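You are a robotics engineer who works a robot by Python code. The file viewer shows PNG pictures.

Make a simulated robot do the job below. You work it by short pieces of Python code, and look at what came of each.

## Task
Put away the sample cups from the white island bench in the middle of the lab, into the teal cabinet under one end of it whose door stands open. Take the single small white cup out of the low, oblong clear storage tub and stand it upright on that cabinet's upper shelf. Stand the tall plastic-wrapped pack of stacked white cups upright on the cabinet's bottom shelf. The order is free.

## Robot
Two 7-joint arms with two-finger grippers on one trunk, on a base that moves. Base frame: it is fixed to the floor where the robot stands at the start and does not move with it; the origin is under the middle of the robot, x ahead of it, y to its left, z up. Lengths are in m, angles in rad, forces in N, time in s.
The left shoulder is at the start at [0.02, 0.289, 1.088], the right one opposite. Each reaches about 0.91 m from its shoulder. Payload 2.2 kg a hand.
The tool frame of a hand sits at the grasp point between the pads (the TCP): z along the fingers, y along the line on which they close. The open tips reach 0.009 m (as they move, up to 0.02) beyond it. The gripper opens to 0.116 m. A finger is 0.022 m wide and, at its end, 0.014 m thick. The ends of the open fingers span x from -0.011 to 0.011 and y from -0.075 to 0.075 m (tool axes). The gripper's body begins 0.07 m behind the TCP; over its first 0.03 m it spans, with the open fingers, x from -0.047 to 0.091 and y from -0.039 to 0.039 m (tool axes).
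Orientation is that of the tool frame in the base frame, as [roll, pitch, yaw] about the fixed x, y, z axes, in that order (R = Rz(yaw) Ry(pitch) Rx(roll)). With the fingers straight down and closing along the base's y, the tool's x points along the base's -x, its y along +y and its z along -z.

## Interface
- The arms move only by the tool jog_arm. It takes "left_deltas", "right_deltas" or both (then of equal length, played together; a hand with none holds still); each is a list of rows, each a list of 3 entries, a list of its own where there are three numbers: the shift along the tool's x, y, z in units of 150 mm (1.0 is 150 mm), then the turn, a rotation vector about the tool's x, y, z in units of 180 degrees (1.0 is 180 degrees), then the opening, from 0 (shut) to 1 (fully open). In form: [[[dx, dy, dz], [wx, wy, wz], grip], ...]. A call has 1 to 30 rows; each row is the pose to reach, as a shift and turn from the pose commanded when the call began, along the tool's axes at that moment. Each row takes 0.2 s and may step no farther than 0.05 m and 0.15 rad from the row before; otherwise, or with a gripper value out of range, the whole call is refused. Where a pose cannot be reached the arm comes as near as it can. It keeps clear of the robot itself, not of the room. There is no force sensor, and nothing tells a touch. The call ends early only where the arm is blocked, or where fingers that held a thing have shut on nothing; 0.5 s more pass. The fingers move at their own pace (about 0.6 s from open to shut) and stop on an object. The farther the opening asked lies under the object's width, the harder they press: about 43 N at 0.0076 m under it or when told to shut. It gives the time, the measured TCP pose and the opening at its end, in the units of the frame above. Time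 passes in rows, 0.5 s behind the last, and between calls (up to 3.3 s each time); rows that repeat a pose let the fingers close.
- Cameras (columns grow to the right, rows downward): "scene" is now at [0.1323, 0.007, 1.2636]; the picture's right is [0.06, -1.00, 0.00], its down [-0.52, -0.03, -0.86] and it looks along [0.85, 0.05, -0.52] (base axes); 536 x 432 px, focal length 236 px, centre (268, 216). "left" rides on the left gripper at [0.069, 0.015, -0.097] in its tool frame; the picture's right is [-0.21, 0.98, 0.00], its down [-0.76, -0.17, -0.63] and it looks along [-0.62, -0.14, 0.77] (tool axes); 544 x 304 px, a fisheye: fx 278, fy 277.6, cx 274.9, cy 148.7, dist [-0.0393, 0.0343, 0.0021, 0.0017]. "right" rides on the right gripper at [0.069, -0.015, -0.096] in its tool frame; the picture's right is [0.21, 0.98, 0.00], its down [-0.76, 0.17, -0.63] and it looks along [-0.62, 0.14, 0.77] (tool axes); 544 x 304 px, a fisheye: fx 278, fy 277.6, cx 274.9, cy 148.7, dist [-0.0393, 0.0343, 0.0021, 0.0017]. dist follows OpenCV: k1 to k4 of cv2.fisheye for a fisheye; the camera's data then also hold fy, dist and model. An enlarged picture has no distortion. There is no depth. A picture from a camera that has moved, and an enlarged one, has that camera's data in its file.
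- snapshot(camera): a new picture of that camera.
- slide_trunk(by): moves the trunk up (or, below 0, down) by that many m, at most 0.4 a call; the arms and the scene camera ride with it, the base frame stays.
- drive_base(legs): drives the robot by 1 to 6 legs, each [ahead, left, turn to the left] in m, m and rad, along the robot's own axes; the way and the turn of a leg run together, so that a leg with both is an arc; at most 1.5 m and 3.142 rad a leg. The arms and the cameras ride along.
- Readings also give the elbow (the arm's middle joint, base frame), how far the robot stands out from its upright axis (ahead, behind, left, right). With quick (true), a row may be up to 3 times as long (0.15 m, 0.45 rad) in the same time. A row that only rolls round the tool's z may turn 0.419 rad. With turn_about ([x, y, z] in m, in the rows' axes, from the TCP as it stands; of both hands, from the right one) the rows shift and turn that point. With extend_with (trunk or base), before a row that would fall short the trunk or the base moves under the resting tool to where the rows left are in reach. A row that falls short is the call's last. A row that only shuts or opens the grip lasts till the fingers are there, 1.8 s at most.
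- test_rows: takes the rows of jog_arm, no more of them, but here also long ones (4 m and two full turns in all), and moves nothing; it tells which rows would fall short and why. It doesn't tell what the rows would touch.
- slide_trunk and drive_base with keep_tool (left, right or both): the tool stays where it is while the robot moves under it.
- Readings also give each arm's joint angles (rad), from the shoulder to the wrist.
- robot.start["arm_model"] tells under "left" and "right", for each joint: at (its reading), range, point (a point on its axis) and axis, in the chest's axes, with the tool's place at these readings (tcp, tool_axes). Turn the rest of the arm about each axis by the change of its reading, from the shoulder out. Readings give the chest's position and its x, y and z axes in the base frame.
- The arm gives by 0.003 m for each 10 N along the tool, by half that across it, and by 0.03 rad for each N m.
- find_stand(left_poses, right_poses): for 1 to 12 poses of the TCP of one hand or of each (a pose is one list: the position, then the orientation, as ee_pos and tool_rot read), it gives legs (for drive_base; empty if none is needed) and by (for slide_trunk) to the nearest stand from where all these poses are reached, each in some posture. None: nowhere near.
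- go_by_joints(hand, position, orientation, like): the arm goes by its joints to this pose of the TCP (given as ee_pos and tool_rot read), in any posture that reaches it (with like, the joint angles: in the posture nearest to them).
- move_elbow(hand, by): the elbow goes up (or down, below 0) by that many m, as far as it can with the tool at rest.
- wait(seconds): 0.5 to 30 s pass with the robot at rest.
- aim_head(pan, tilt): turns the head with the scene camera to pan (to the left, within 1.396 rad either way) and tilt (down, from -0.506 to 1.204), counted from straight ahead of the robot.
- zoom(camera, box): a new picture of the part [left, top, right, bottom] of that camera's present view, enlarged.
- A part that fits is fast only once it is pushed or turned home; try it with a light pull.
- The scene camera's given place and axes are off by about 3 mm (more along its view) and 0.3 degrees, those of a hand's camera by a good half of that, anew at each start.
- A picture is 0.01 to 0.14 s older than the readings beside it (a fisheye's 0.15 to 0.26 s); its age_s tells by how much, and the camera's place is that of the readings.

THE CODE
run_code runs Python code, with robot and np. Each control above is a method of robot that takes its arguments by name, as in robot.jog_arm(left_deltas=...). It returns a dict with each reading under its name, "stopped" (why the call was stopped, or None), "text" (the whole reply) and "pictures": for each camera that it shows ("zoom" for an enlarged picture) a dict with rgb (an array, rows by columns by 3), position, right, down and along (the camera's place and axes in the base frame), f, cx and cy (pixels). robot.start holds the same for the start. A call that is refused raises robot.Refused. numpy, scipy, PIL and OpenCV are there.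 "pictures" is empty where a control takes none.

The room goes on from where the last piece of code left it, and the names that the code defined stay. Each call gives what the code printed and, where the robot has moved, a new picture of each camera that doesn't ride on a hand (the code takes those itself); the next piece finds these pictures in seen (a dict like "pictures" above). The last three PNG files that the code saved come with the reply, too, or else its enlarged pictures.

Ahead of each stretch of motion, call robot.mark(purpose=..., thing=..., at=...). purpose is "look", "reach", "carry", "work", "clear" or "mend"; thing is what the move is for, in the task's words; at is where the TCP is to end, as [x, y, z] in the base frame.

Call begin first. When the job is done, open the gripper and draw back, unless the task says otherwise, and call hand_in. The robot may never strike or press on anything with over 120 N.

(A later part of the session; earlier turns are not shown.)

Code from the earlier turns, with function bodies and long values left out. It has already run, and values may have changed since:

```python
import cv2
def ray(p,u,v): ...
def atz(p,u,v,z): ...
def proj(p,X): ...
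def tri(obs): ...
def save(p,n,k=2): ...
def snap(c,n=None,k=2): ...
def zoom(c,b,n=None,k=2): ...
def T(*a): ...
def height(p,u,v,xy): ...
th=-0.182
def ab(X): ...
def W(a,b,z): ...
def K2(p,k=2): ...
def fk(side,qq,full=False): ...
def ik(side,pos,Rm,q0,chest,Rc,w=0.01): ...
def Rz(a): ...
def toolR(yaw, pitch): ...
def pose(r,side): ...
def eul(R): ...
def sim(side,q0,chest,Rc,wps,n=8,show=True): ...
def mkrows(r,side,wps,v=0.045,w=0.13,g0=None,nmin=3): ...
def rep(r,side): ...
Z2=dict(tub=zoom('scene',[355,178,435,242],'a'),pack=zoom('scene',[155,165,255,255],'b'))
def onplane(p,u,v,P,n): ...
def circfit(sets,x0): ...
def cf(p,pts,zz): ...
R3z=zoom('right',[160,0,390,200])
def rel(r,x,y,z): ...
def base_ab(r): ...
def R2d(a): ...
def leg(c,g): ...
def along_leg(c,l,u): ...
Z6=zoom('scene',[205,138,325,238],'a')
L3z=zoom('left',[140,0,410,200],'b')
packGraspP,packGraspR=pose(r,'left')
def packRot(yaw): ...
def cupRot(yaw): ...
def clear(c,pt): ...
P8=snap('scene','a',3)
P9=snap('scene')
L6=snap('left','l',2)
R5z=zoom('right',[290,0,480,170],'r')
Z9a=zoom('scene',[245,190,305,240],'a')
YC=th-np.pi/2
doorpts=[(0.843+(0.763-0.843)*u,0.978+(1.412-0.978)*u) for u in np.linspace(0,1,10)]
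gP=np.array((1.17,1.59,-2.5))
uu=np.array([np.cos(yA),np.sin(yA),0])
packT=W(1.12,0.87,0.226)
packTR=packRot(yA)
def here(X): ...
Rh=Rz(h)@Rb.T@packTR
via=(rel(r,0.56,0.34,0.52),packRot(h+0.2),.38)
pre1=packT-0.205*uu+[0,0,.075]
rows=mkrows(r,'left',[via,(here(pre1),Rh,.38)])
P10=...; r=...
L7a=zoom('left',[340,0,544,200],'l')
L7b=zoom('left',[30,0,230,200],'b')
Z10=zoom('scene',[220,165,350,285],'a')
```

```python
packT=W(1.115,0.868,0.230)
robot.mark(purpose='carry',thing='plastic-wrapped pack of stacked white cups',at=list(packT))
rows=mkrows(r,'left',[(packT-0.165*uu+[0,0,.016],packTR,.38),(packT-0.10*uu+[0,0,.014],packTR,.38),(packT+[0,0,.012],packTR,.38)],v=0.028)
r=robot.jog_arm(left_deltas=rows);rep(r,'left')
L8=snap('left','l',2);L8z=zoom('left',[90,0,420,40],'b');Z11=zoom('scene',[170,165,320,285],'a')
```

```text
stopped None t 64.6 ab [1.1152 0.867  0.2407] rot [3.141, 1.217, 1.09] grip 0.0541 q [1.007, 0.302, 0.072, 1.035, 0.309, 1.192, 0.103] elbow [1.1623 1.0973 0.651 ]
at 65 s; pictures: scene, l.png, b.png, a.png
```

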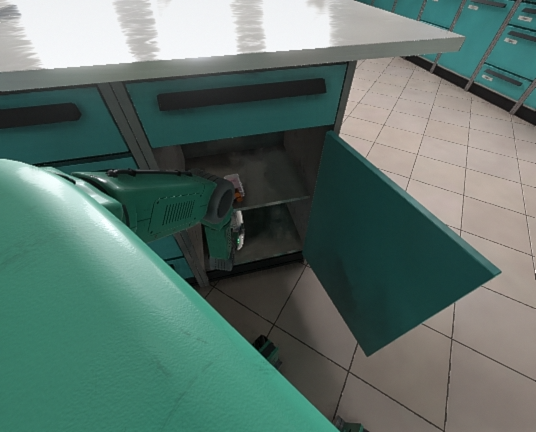

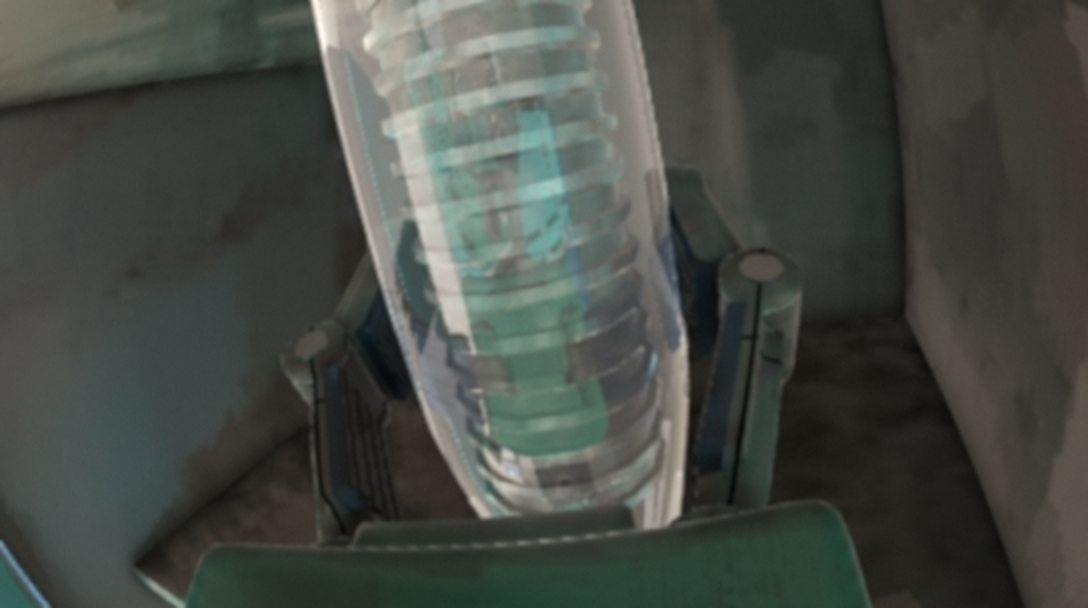

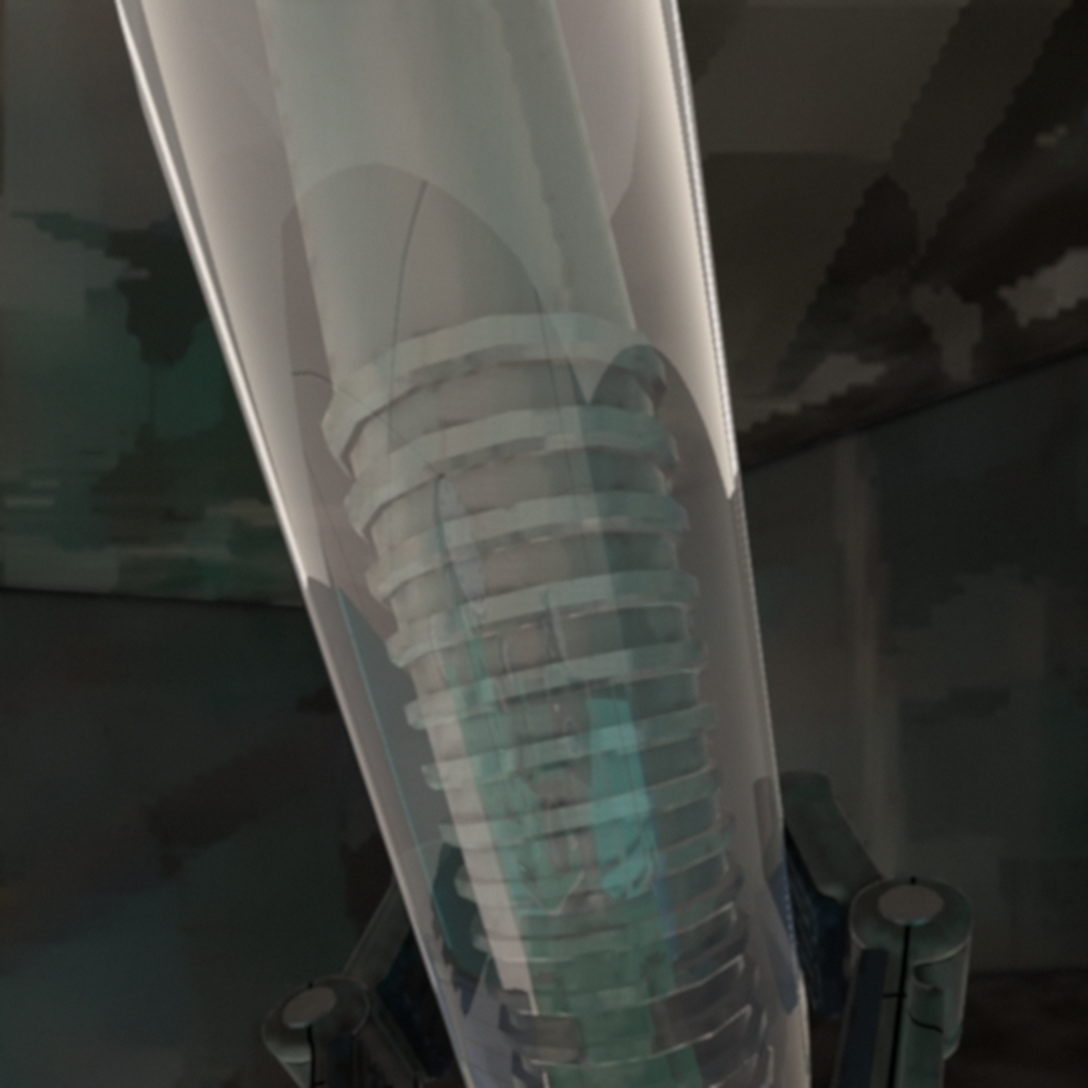

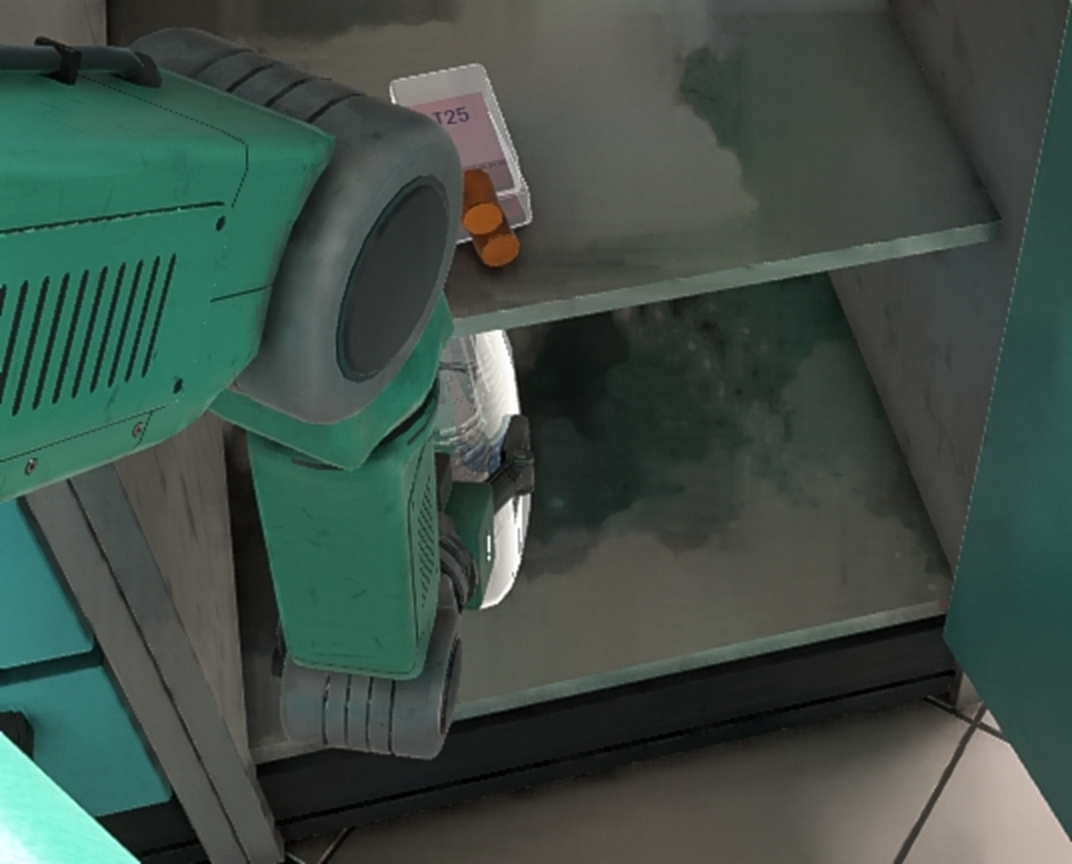

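```python
Pn,Rn=pose(r,'left')
rows=mkrows(r,'left',[(Pn-[0,0,.013],Rn,.38)],v=0.01)
r=robot.jog_arm(left_deltas=rows);rep(r,'left')
L9z=zoom('left',[90,0,420,40],'b');Z12=zoom('scene',[170,165,320,285],'a')
def shift(p,q,box):
    x0,y0,x1,y1=box;f=lambda p:cv2.cvtColor(p['rgb'],cv2.COLOR_RGB2GRAY).astype(np.float32)[y0:y1,x0:x1]
    return np.round(cv2.phaseCorrelate(f(p),f(q),cv2.createHanningWindow((x1-x0,y1-y0),cv2.CV_32F))[0],2)
print(shift(L8z,L9z,(170,140,340,300)))
```

```text
stopped None t 65.4 ab [1.1149 0.8669 0.2323] rot [-3.139, 1.222, 1.095] grip 0.0541 q [0.965, 0.295, 0.079, 0.969, 0.316, 1.169, 0.098] elbow [1.1716 1.106  0.6369]
[-0.07  0.06]
at 65 s; pictures: scene, b.png, a.png
```

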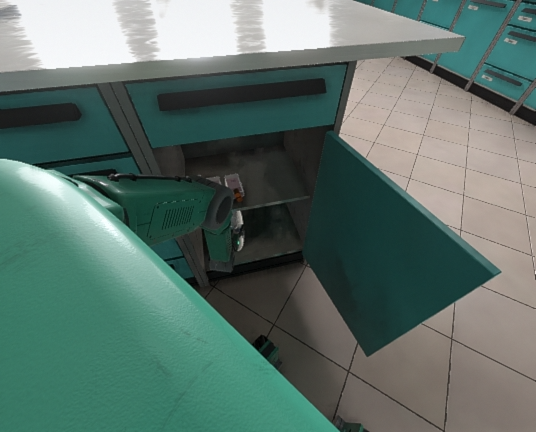

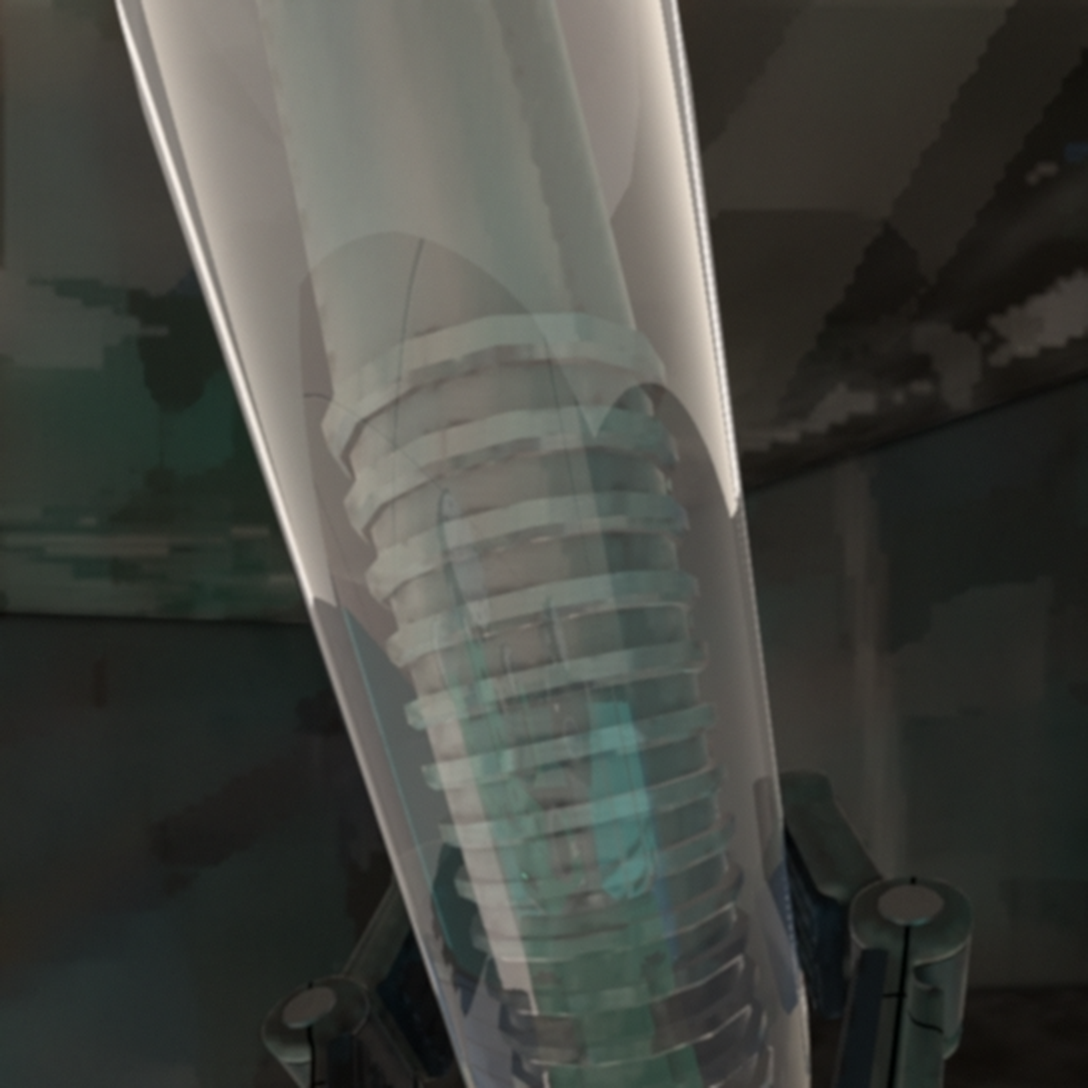

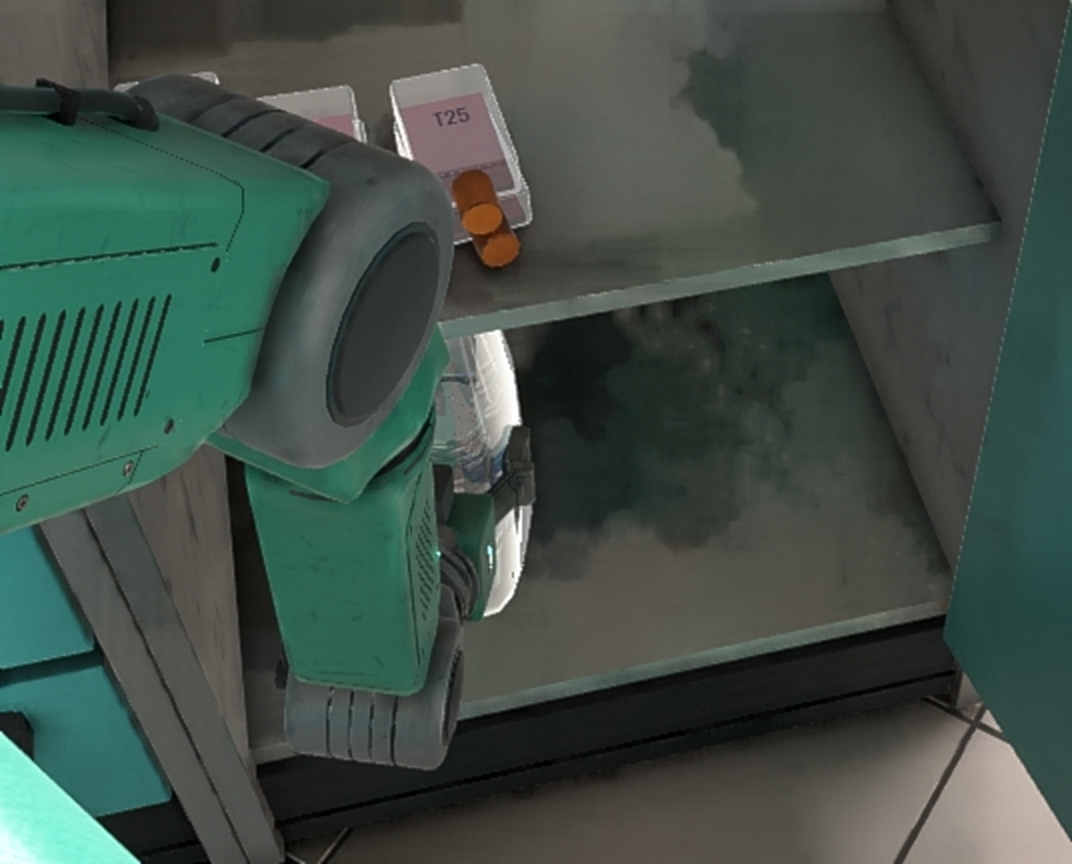

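```python
Pn,Rn=pose(r,'left');out=Pn-0.21*uu+[0,0,.075]
robot.mark(purpose='clear',thing='plastic-wrapped pack of stacked white cups',at=list(out))
d=list(map(float,Rn.T@np.array([0,0,.002])/.15))
r=robot.jog_arm(left_deltas=[[d,[0,0,0],0.55],[d,[0,0,0],0.85]]);rep(r,'left')
L10z=zoom('left',[90,0,420,40],'b',1);sh=shift(L9z,L10z,(170,140,340,300));print(sh)
if np.abs(sh).max()<25:
    rows=mkrows(r,'left',[(Pn-0.11*uu+[0,0,.015],Rn,.85),(out,Rn,.85)],v=0.035)
    r=robot.jog_arm(left_deltas=rows);rep(r,'left')
    L11=snap('left','l',2);L11z=zoom('left',[90,0,440,120],'a')
```

```text
stopped None t 66.3 ab [1.1147 0.8664 0.2314] rot [-3.141, 1.219, 1.091] grip 0.0963 q [0.965, 0.295, 0.079, 0.969, 0.318, 1.166, 0.096] elbow [1.1716 1.106  0.6369]
[2.87 5.35]
stopped None t 68.4 ab [1.1767 1.0685 0.3068] rot [-3.141, 1.219, 1.091] grip 0.0963 q [1.079, 0.208, 0.136, 1.744, 0.389, 1.834, 0.227] elbow [1.1256 1.1112 0.6655]
at 68 s; pictures: scene, b.png, l.png, a.png
```

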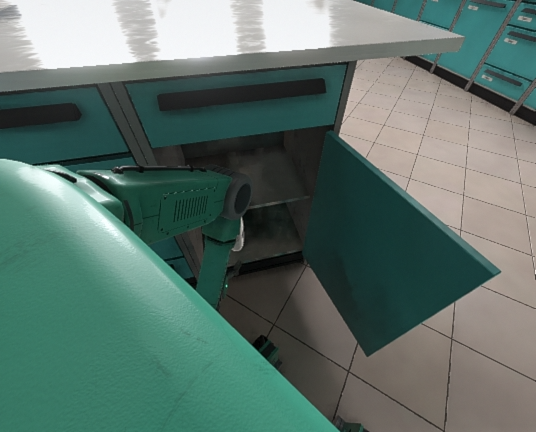

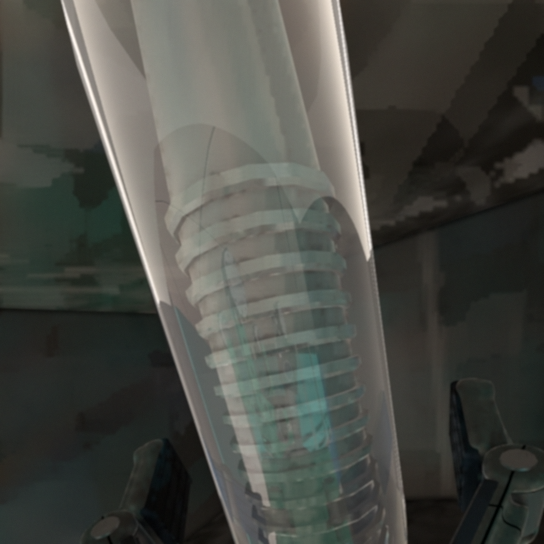

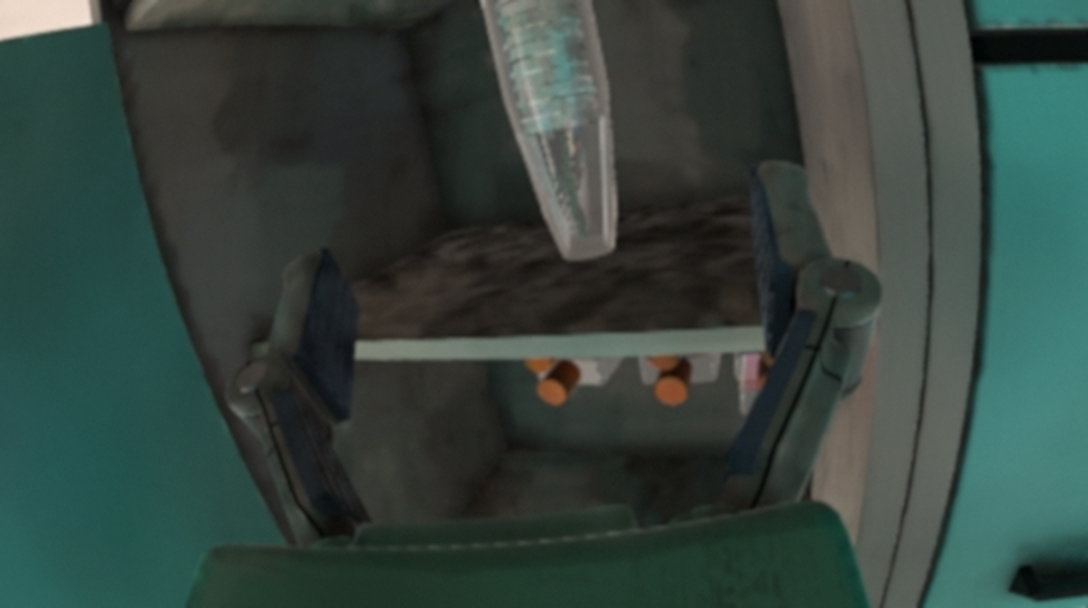

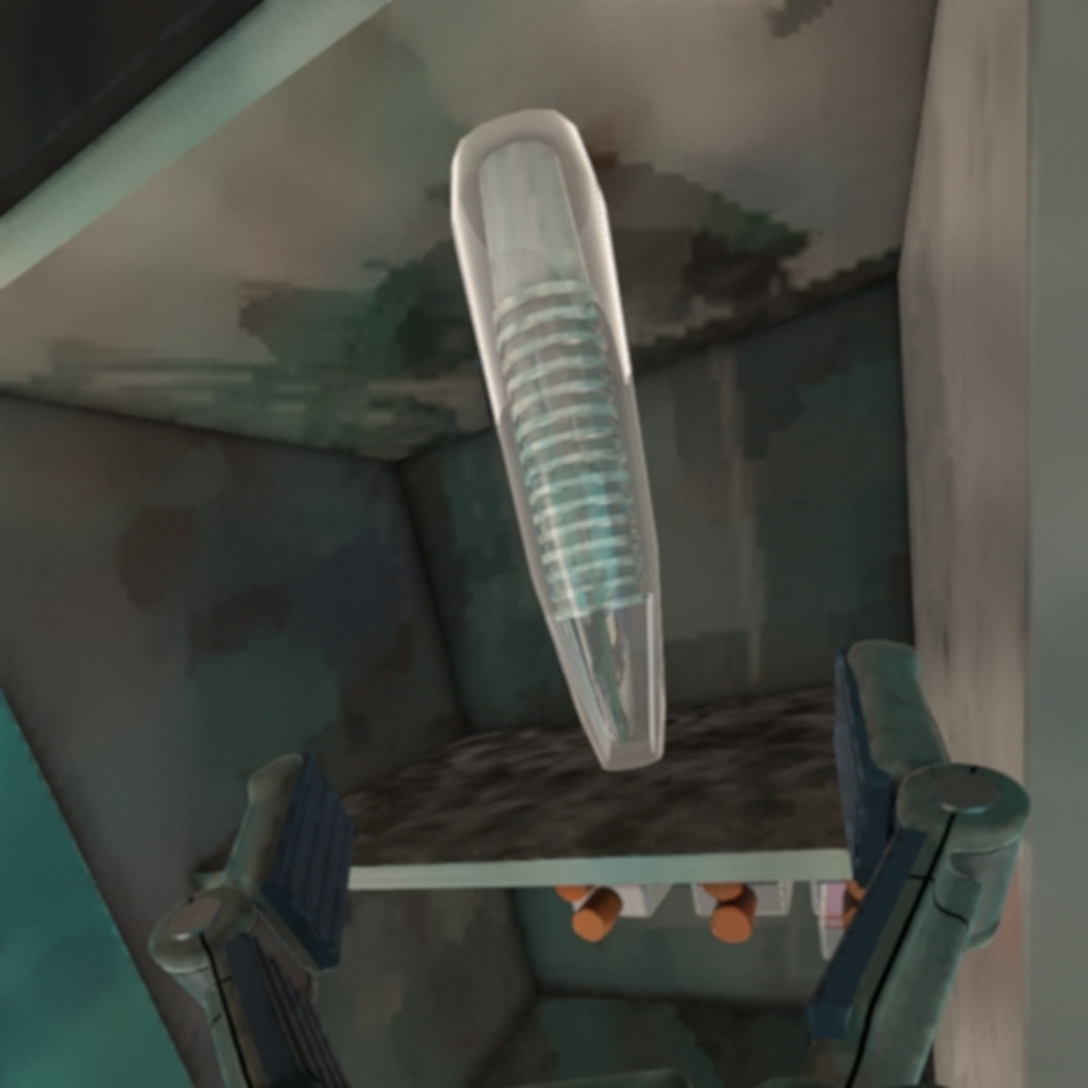

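```python
gC=np.array((1.28,1.705,-1.27));c0=base_ab(r);l=leg(c0,gC);print(l)
def torel(X): return R2d(-c0[2])@(ab(X)[:2]-c0[:2])
PL,RL=pose(r,'left');PR,RR=pose(r,'right')
f1=torel(PL+RL@[0,.065,.02]);f2=torel(PL+RL@[0,-.065,.02]);cu=torel(PR);le=torel(np.array(r['left_elbow']))
for u in np.linspace(0,1,9):
    c=along_leg(c0,l,u);w=lambda x:(c[:2]+R2d(c[2])@x).round(3);print(c.round(2),'door',round(min(clear(c,p_) for p_ in doorpts),3),'Lfing',w(f1),w(f2),'Lelb',w(le),'cup',w(cu))
cupT=W(0.95,0.85,0.452);cupTR=cupRot(YC-0.05)
qq=sim('right',r['right_joint angles'],W(gC[0],gC[1],0.862),Rz(th+gC[2]),[(W(1.03,1.11,0.62),cupRot(YC+.1)),(W(0.96,1.0,0.49),cupTR),(cupT+[0,0,.018],cupTR),(cupT,cupTR)],n=10)
```

```text
[-0.15139827857656035, 0.07039093251529834, 1.241]
[ 1.17  1.59 -2.51] door 0.127 Lfing [1.233 1.031] [1.109 1.07 ] Lelb [1.126 1.111] cup [0.576 1.552]
[ 1.19  1.6  -2.36] door 0.124 Lfing [1.339 1.053] [1.21  1.072] Lelb [1.22  1.115] cup [0.609 1.466]
[ 1.21  1.61 -2.2 ] door 0.111 Lfing [1.44  1.091] [1.31  1.089] Lelb [1.313 1.134] cup [0.656 1.386]
[ 1.23  1.62 -2.05] door 0.105 Lfing [1.534 1.144] [1.406 1.122] Lelb [1.402 1.167] cup [0.714 1.314]
[ 1.24  1.63 -1.89] door 0.138 Lfing [1.619 1.211] [1.496 1.17 ] Lelb [1.485 1.213] cup [0.782 1.252]
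[ 1.26  1.65 -1.74] door 0.18 Lfing [1.693 1.29 ] [1.577 1.23 ] Lelb [1.56  1.271] cup [0.859 1.201]
[ 1.27  1.67 -1.58] door 0.228 Lfing [1.753 1.38 ] [1.648 1.303] Lelb [1.625 1.341] cup [0.943 1.163]
[ 1.28  1.68 -1.43] door 0.283 Lfing [1.799 1.477] [1.707 1.385] Lelb [1.678 1.419] cup [1.032 1.138]
[ 1.28  1.7  -1.27] door 0.321 Lfing [1.829 1.581] [1.753 1.476] Lelb [1.719 1.505] cup [1.124 1.128]
  q [ 1.93  1.24  0.88  2.21 -2.43 -1.05  1.48] err 0.000 sh [1.01 1.6  0.86] el [0.73 1.37 0.89] wr [1.02 1.24 0.78]
  q [ 1.63  1.06  0.86  1.66 -2.54 -0.71  1.63] err 0.000 sh [1.01 1.6  0.86] el [0.78 1.32 0.85] wr [0.97 1.13 0.65]
  q [ 1.45  0.69  0.89  0.84 -1.76 -0.38  0.94] err 0.000 sh [1.01 1.6  0.86] el [0.89 1.26 0.81] wr [0.96 0.98 0.63]
  q [ 1.4   0.66  0.9   0.78 -1.73 -0.36  0.91] err 0.000 sh [1.01 1.6  0.86] el [0.9  1.26 0.79] wr [0.96 0.98 0.61]
at 68 s; pictures: none, as the robot has not moved
```

```python
gC=np.array((1.28,1.71,-1.27))
robot.mark(purpose='carry',thing='small white cup',at=list(cupT))
r=robot.drive_base(legs=[leg(c0,gC)]);print(r['stopped'],base_ab(r))
r=robot.aim_head(pan=-0.5,tilt=0.7);rep(r,'right')
P13=snap('scene','a',2);R6z=zoom('right',[160,0,390,200],'r',1);print(shift(R3z,R6z,(160,280,390,420)))
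p9=K2(P8,3);Xw=W(1.28,1.3013,1.1012)+toolR(1.193-np.pi,0.35)@[0,0,-.208];ax=toolR(1.193-np.pi,0.35)[:,1]
print([proj(p9,Xw+t*ax).round() for t in (-.06,-.05,-.04,0,.04,.05,.06)],proj(p9,Xw+[0,0,.035]-.05*ax))
```

```text
None [ 1.278   1.7117 -1.275 ]
stopped None t 73.7 ab [1.1186 1.1367 0.8652] rot [-3.141, 0.699, 1.688] grip 0.0464 q [2.354, 1.061, 1.168, 2.164, -1.728, -1.274, 1.117] elbow [0.7594 1.3711 0.9976]
[-0.14 -0.15]
[array([465., 681.]), array([446., 677.]), array([427., 672.]), array([354., 657.]), array([286., 642.]), array([269., 638.]), array([253., 635.])] [421.0724 607.5843]
at 74 s; pictures: scene, a.png, r.png
```

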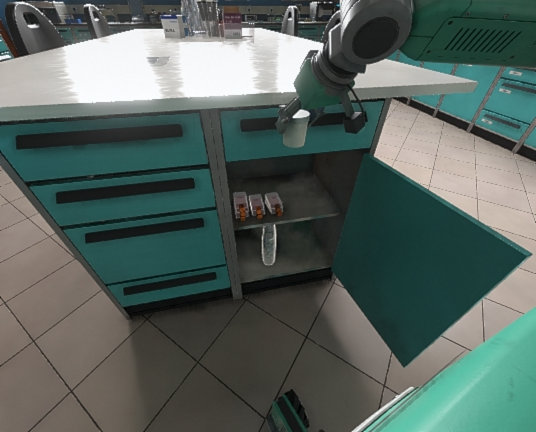

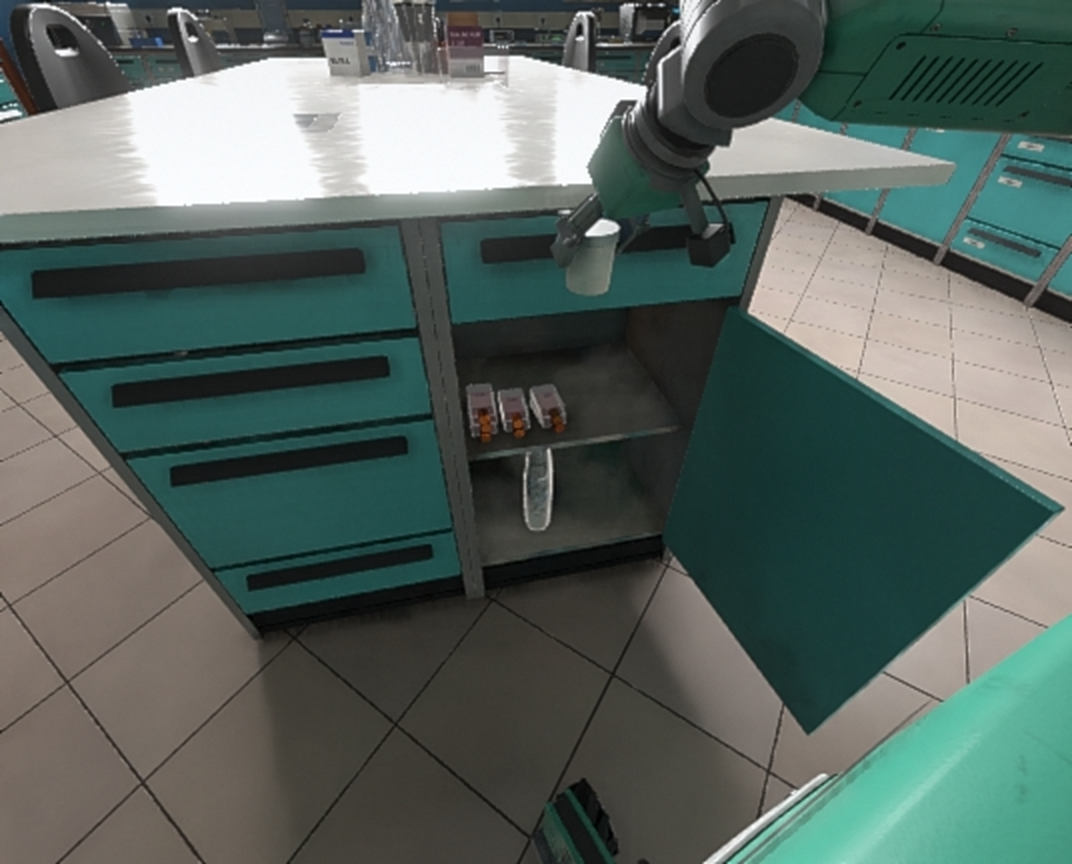

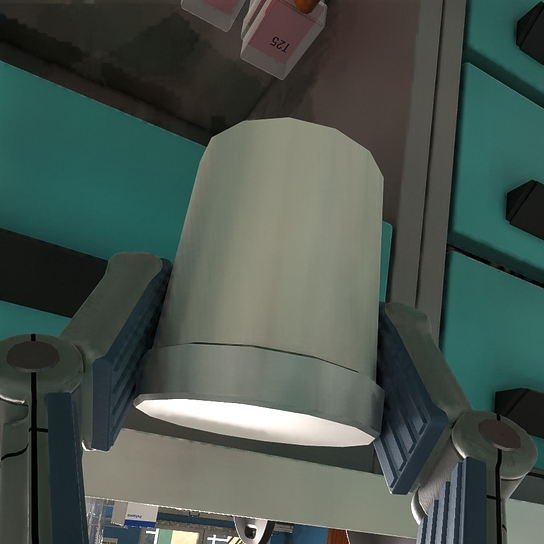

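```python
robot.mark(purpose='carry',thing='small white cup',at=list(cupT))
rows=mkrows(r,'right',[(W(1.04,1.11,0.63),cupRot(YC+.1),.35),(W(0.96,1.0,0.485),cupTR,.35)],v=0.042)
print(robot.test_rows(right_deltas=rows)['text'])
r=robot.jog_arm(right_deltas=rows);rep(r,'right')
R7=snap('right','r',3);Z14=zoom('scene',[215,130,385,270],'a')
for n,X in dict(sR=W(.8188,.916,.4046),sL=W(1.265,.917,.404),cap=W(1.0785,.882,.414)).items(): print(n,proj(K2(R7,3),X).round(),proj(K2(Z14),X).round())
```

```text
every row is in reach
stopped None t 76.6 ab [0.96   0.9978 0.4846] rot [-3.139, 0.699, 1.341] grip 0.0464 q [1.639, 1.035, 0.848, 1.653, -2.552, -0.705, 1.653] elbow [0.7797 1.3207 0.8548]
sR [357. 133.] [798. 511.]
sL [1566.  394.] [127. 606.]
cap [1165.  339.] [407. 519.]
at 77 s; pictures: scene, r.png, a.png
```

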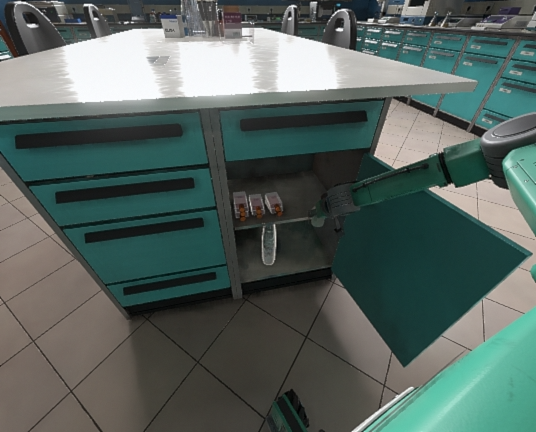

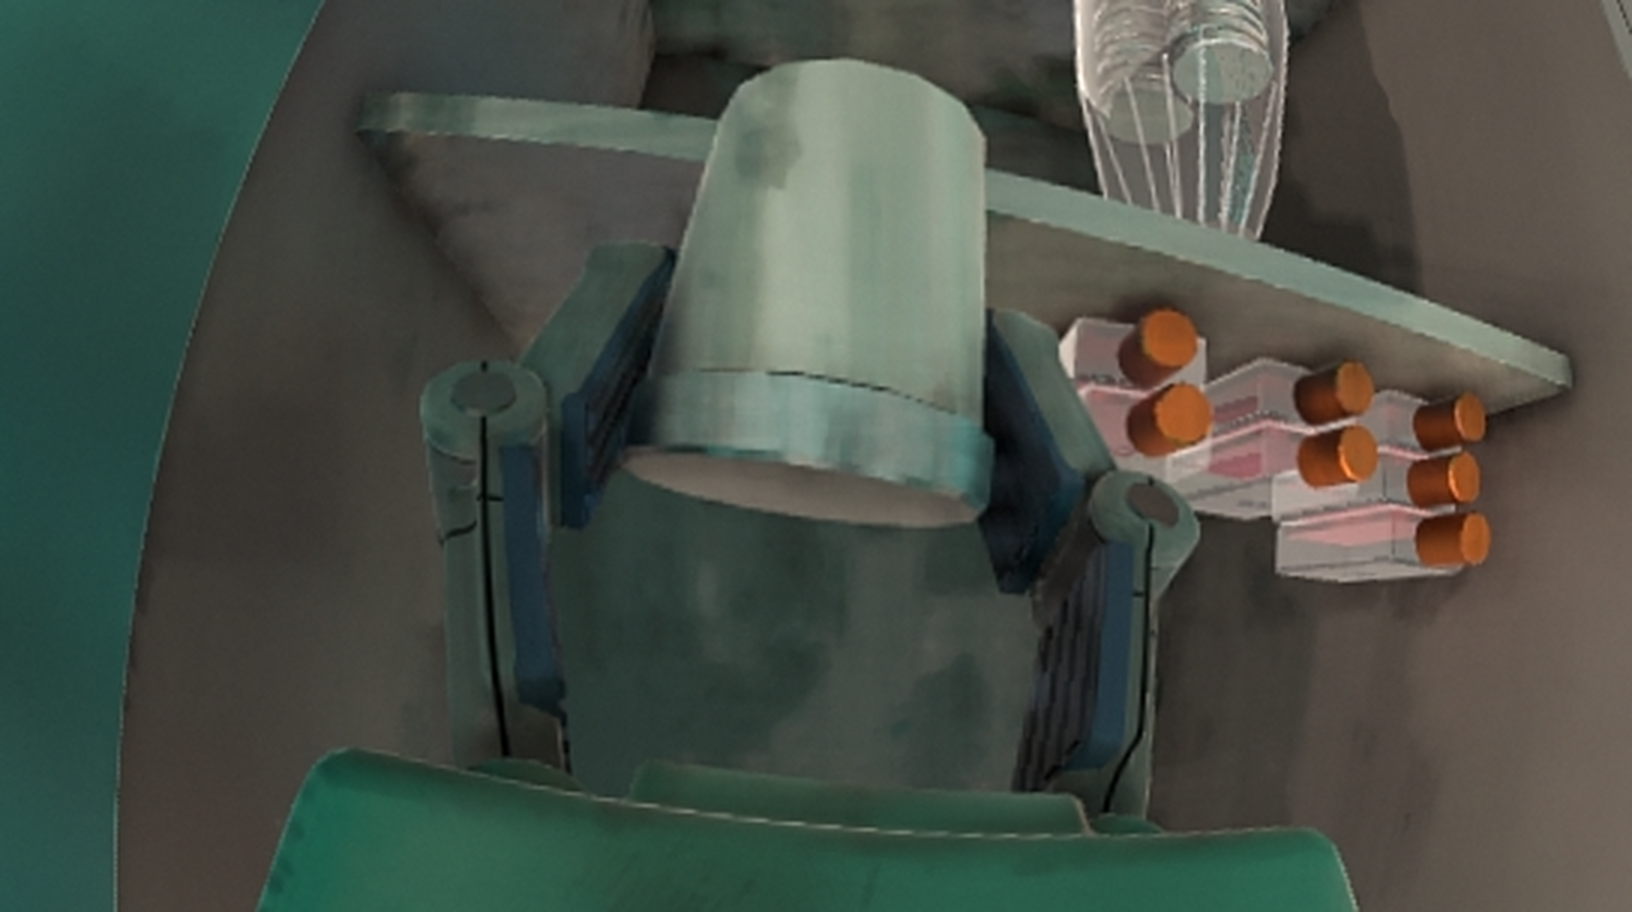

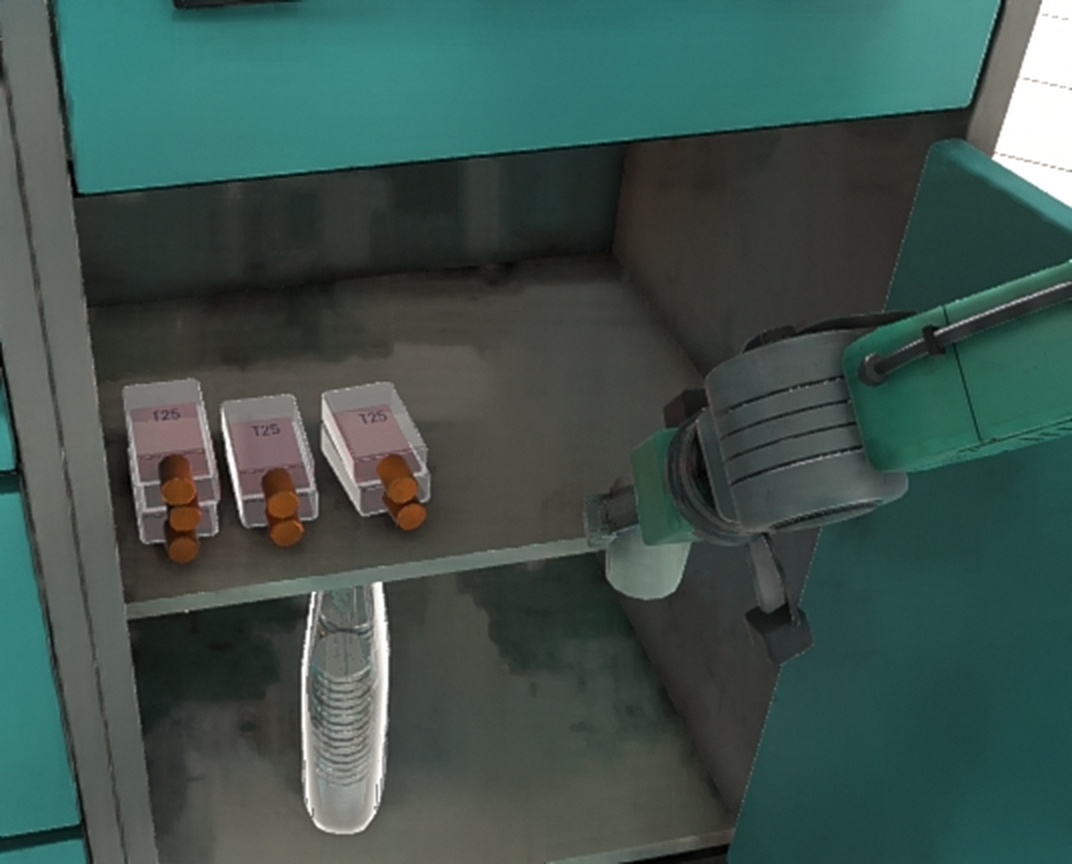

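```python
print(ab(T((R7,1168,337,3),(Z14,409,515,2))[0]),ab(T((R7,1572,387,3),(Z14,126,604,2))[0]))
Pn,Rn=pose(r,'right');ub=np.array([np.cos(YC-.05),np.sin(YC-.05),0])
print('cup bottom under TCP',height(K2(R7,3),845,58,Pn-0.0235*ub)[2]-Pn[2])
cupT=W(0.945,0.85,0.448)
robot.mark(purpose='carry',thing='small white cup',at=list(cupT))
rows=mkrows(r,'right',[(W(0.947,0.87,0.468),cupTR,.35),(W(0.945,0.851,0.461),cupTR,.35)],v=0.03)
rows+=[mkrows(r,'right',[(cupT+[0,0,dz],cupTR,.35)])[-1] for dz in (.007,.003,0)]
r=robot.jog_arm(right_deltas=rows);rep(r,'right')
R8z=zoom('right',[160,0,390,200],'r',2);print(shift(R3z,R8z,(160,280,390,420)));Z15=zoom('scene',[265,145,365,235],'a')
```

```text
[1.0781 0.8826 0.4152] [1.2661 0.9178 0.4033]
cup bottom under TCP -0.04294251615173367
stopped None t 78.8 ab [0.9448 0.8491 0.4498] rot [-3.14, 0.697, 1.339] grip 0.0468 q [1.436, 0.639, 0.801, 0.771, -1.639, -0.323, 0.897] elbow [0.9044 1.2636 0.798 ]
[ 0.69 -0.79]
at 79 s; pictures: scene, r.png, a.png
```

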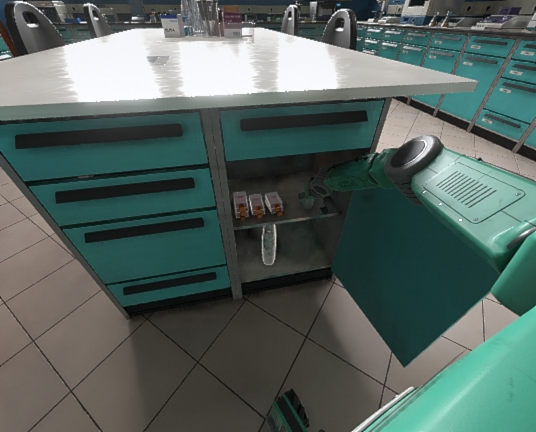

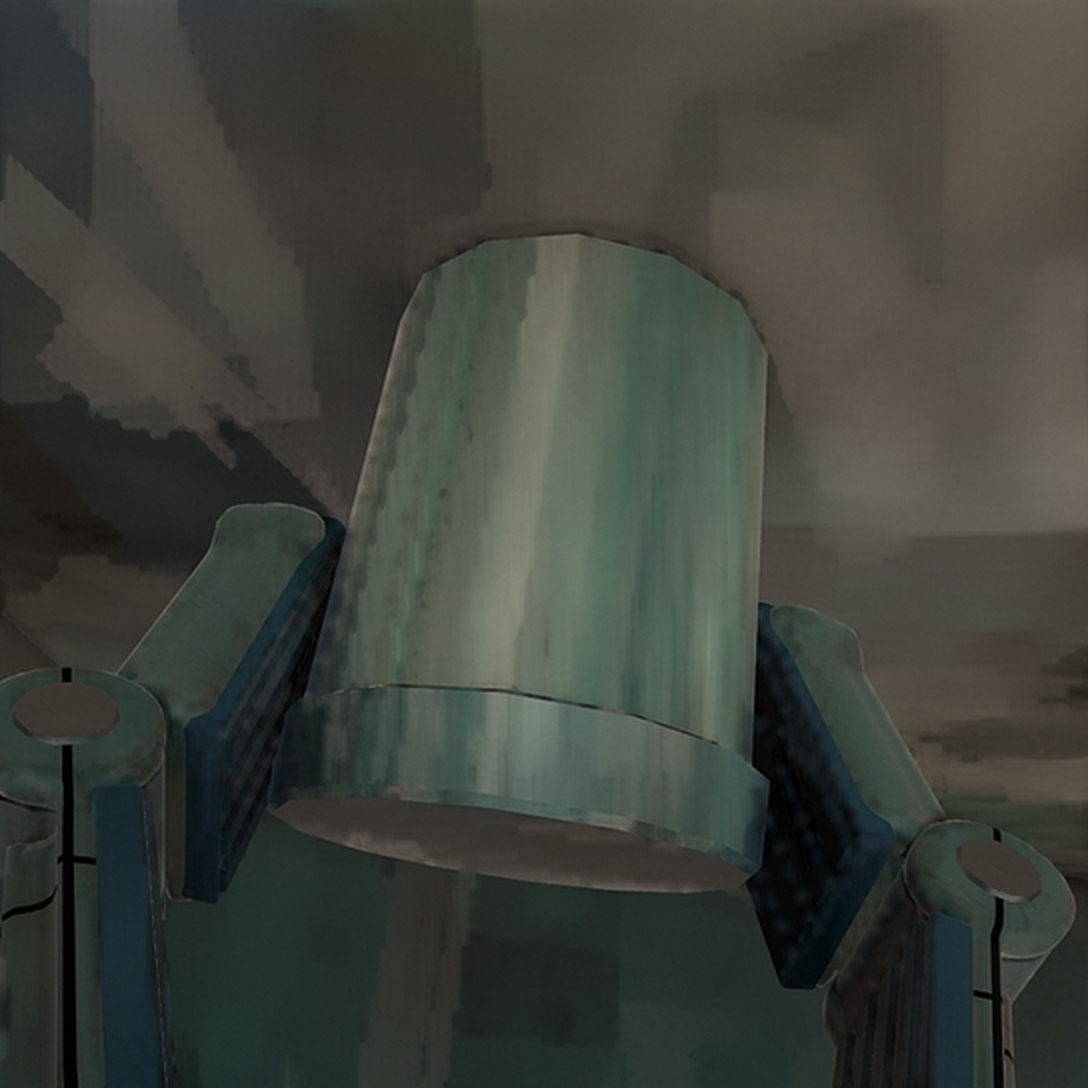

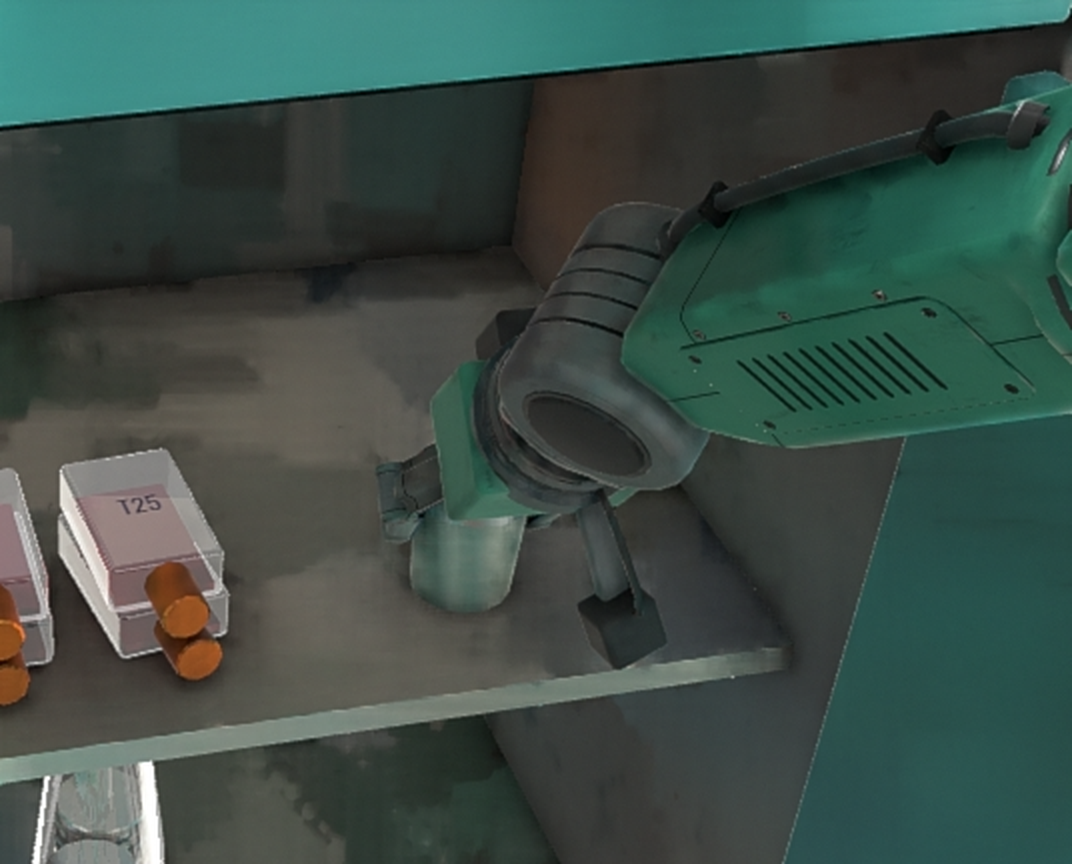

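```python
Pn,Rn=pose(r,'right');out=W(1.0,1.13,0.56)
robot.mark(purpose='clear',thing='small white cup',at=list(out))
d=list(map(float,Rn.T@np.array([0,0,.001])/.15))
rows=[[d,[0,0,0],0.68]]+mkrows(r,'right',[(Pn-0.07*ub+[0,0,.015],Rn,.68),(W(0.965,1.02,0.49),Rn,.68),(out,Rn,.68)],v=0.035)
r=robot.jog_arm(right_deltas=rows);rep(r,'right');rep(r,'left')
R9=snap('right','r',2);Z16=zoom('scene',[215,150,365,280],'a');R9z=zoom('right',[150,0,440,140],'b')
```

```text
stopped None t 82.1 ab [1.0004 1.1321 0.5578] rot [-3.141, 0.695, 1.338] grip 0.0775 q [1.841, 1.227, 0.792, 2.218, -2.618, -1.091, 1.74] elbow [0.7266 1.3728 0.8794]
stopped None t 82.1 ab [1.7732 1.5423 0.3092] rot [3.139, 1.218, 2.324] grip 0.0963 q [1.079, 0.208, 0.136, 1.744, 0.389, 1.834, 0.227] elbow [1.7133 1.5106 0.6663]
at 82 s; pictures: scene, r.png, a.png, b.png
```

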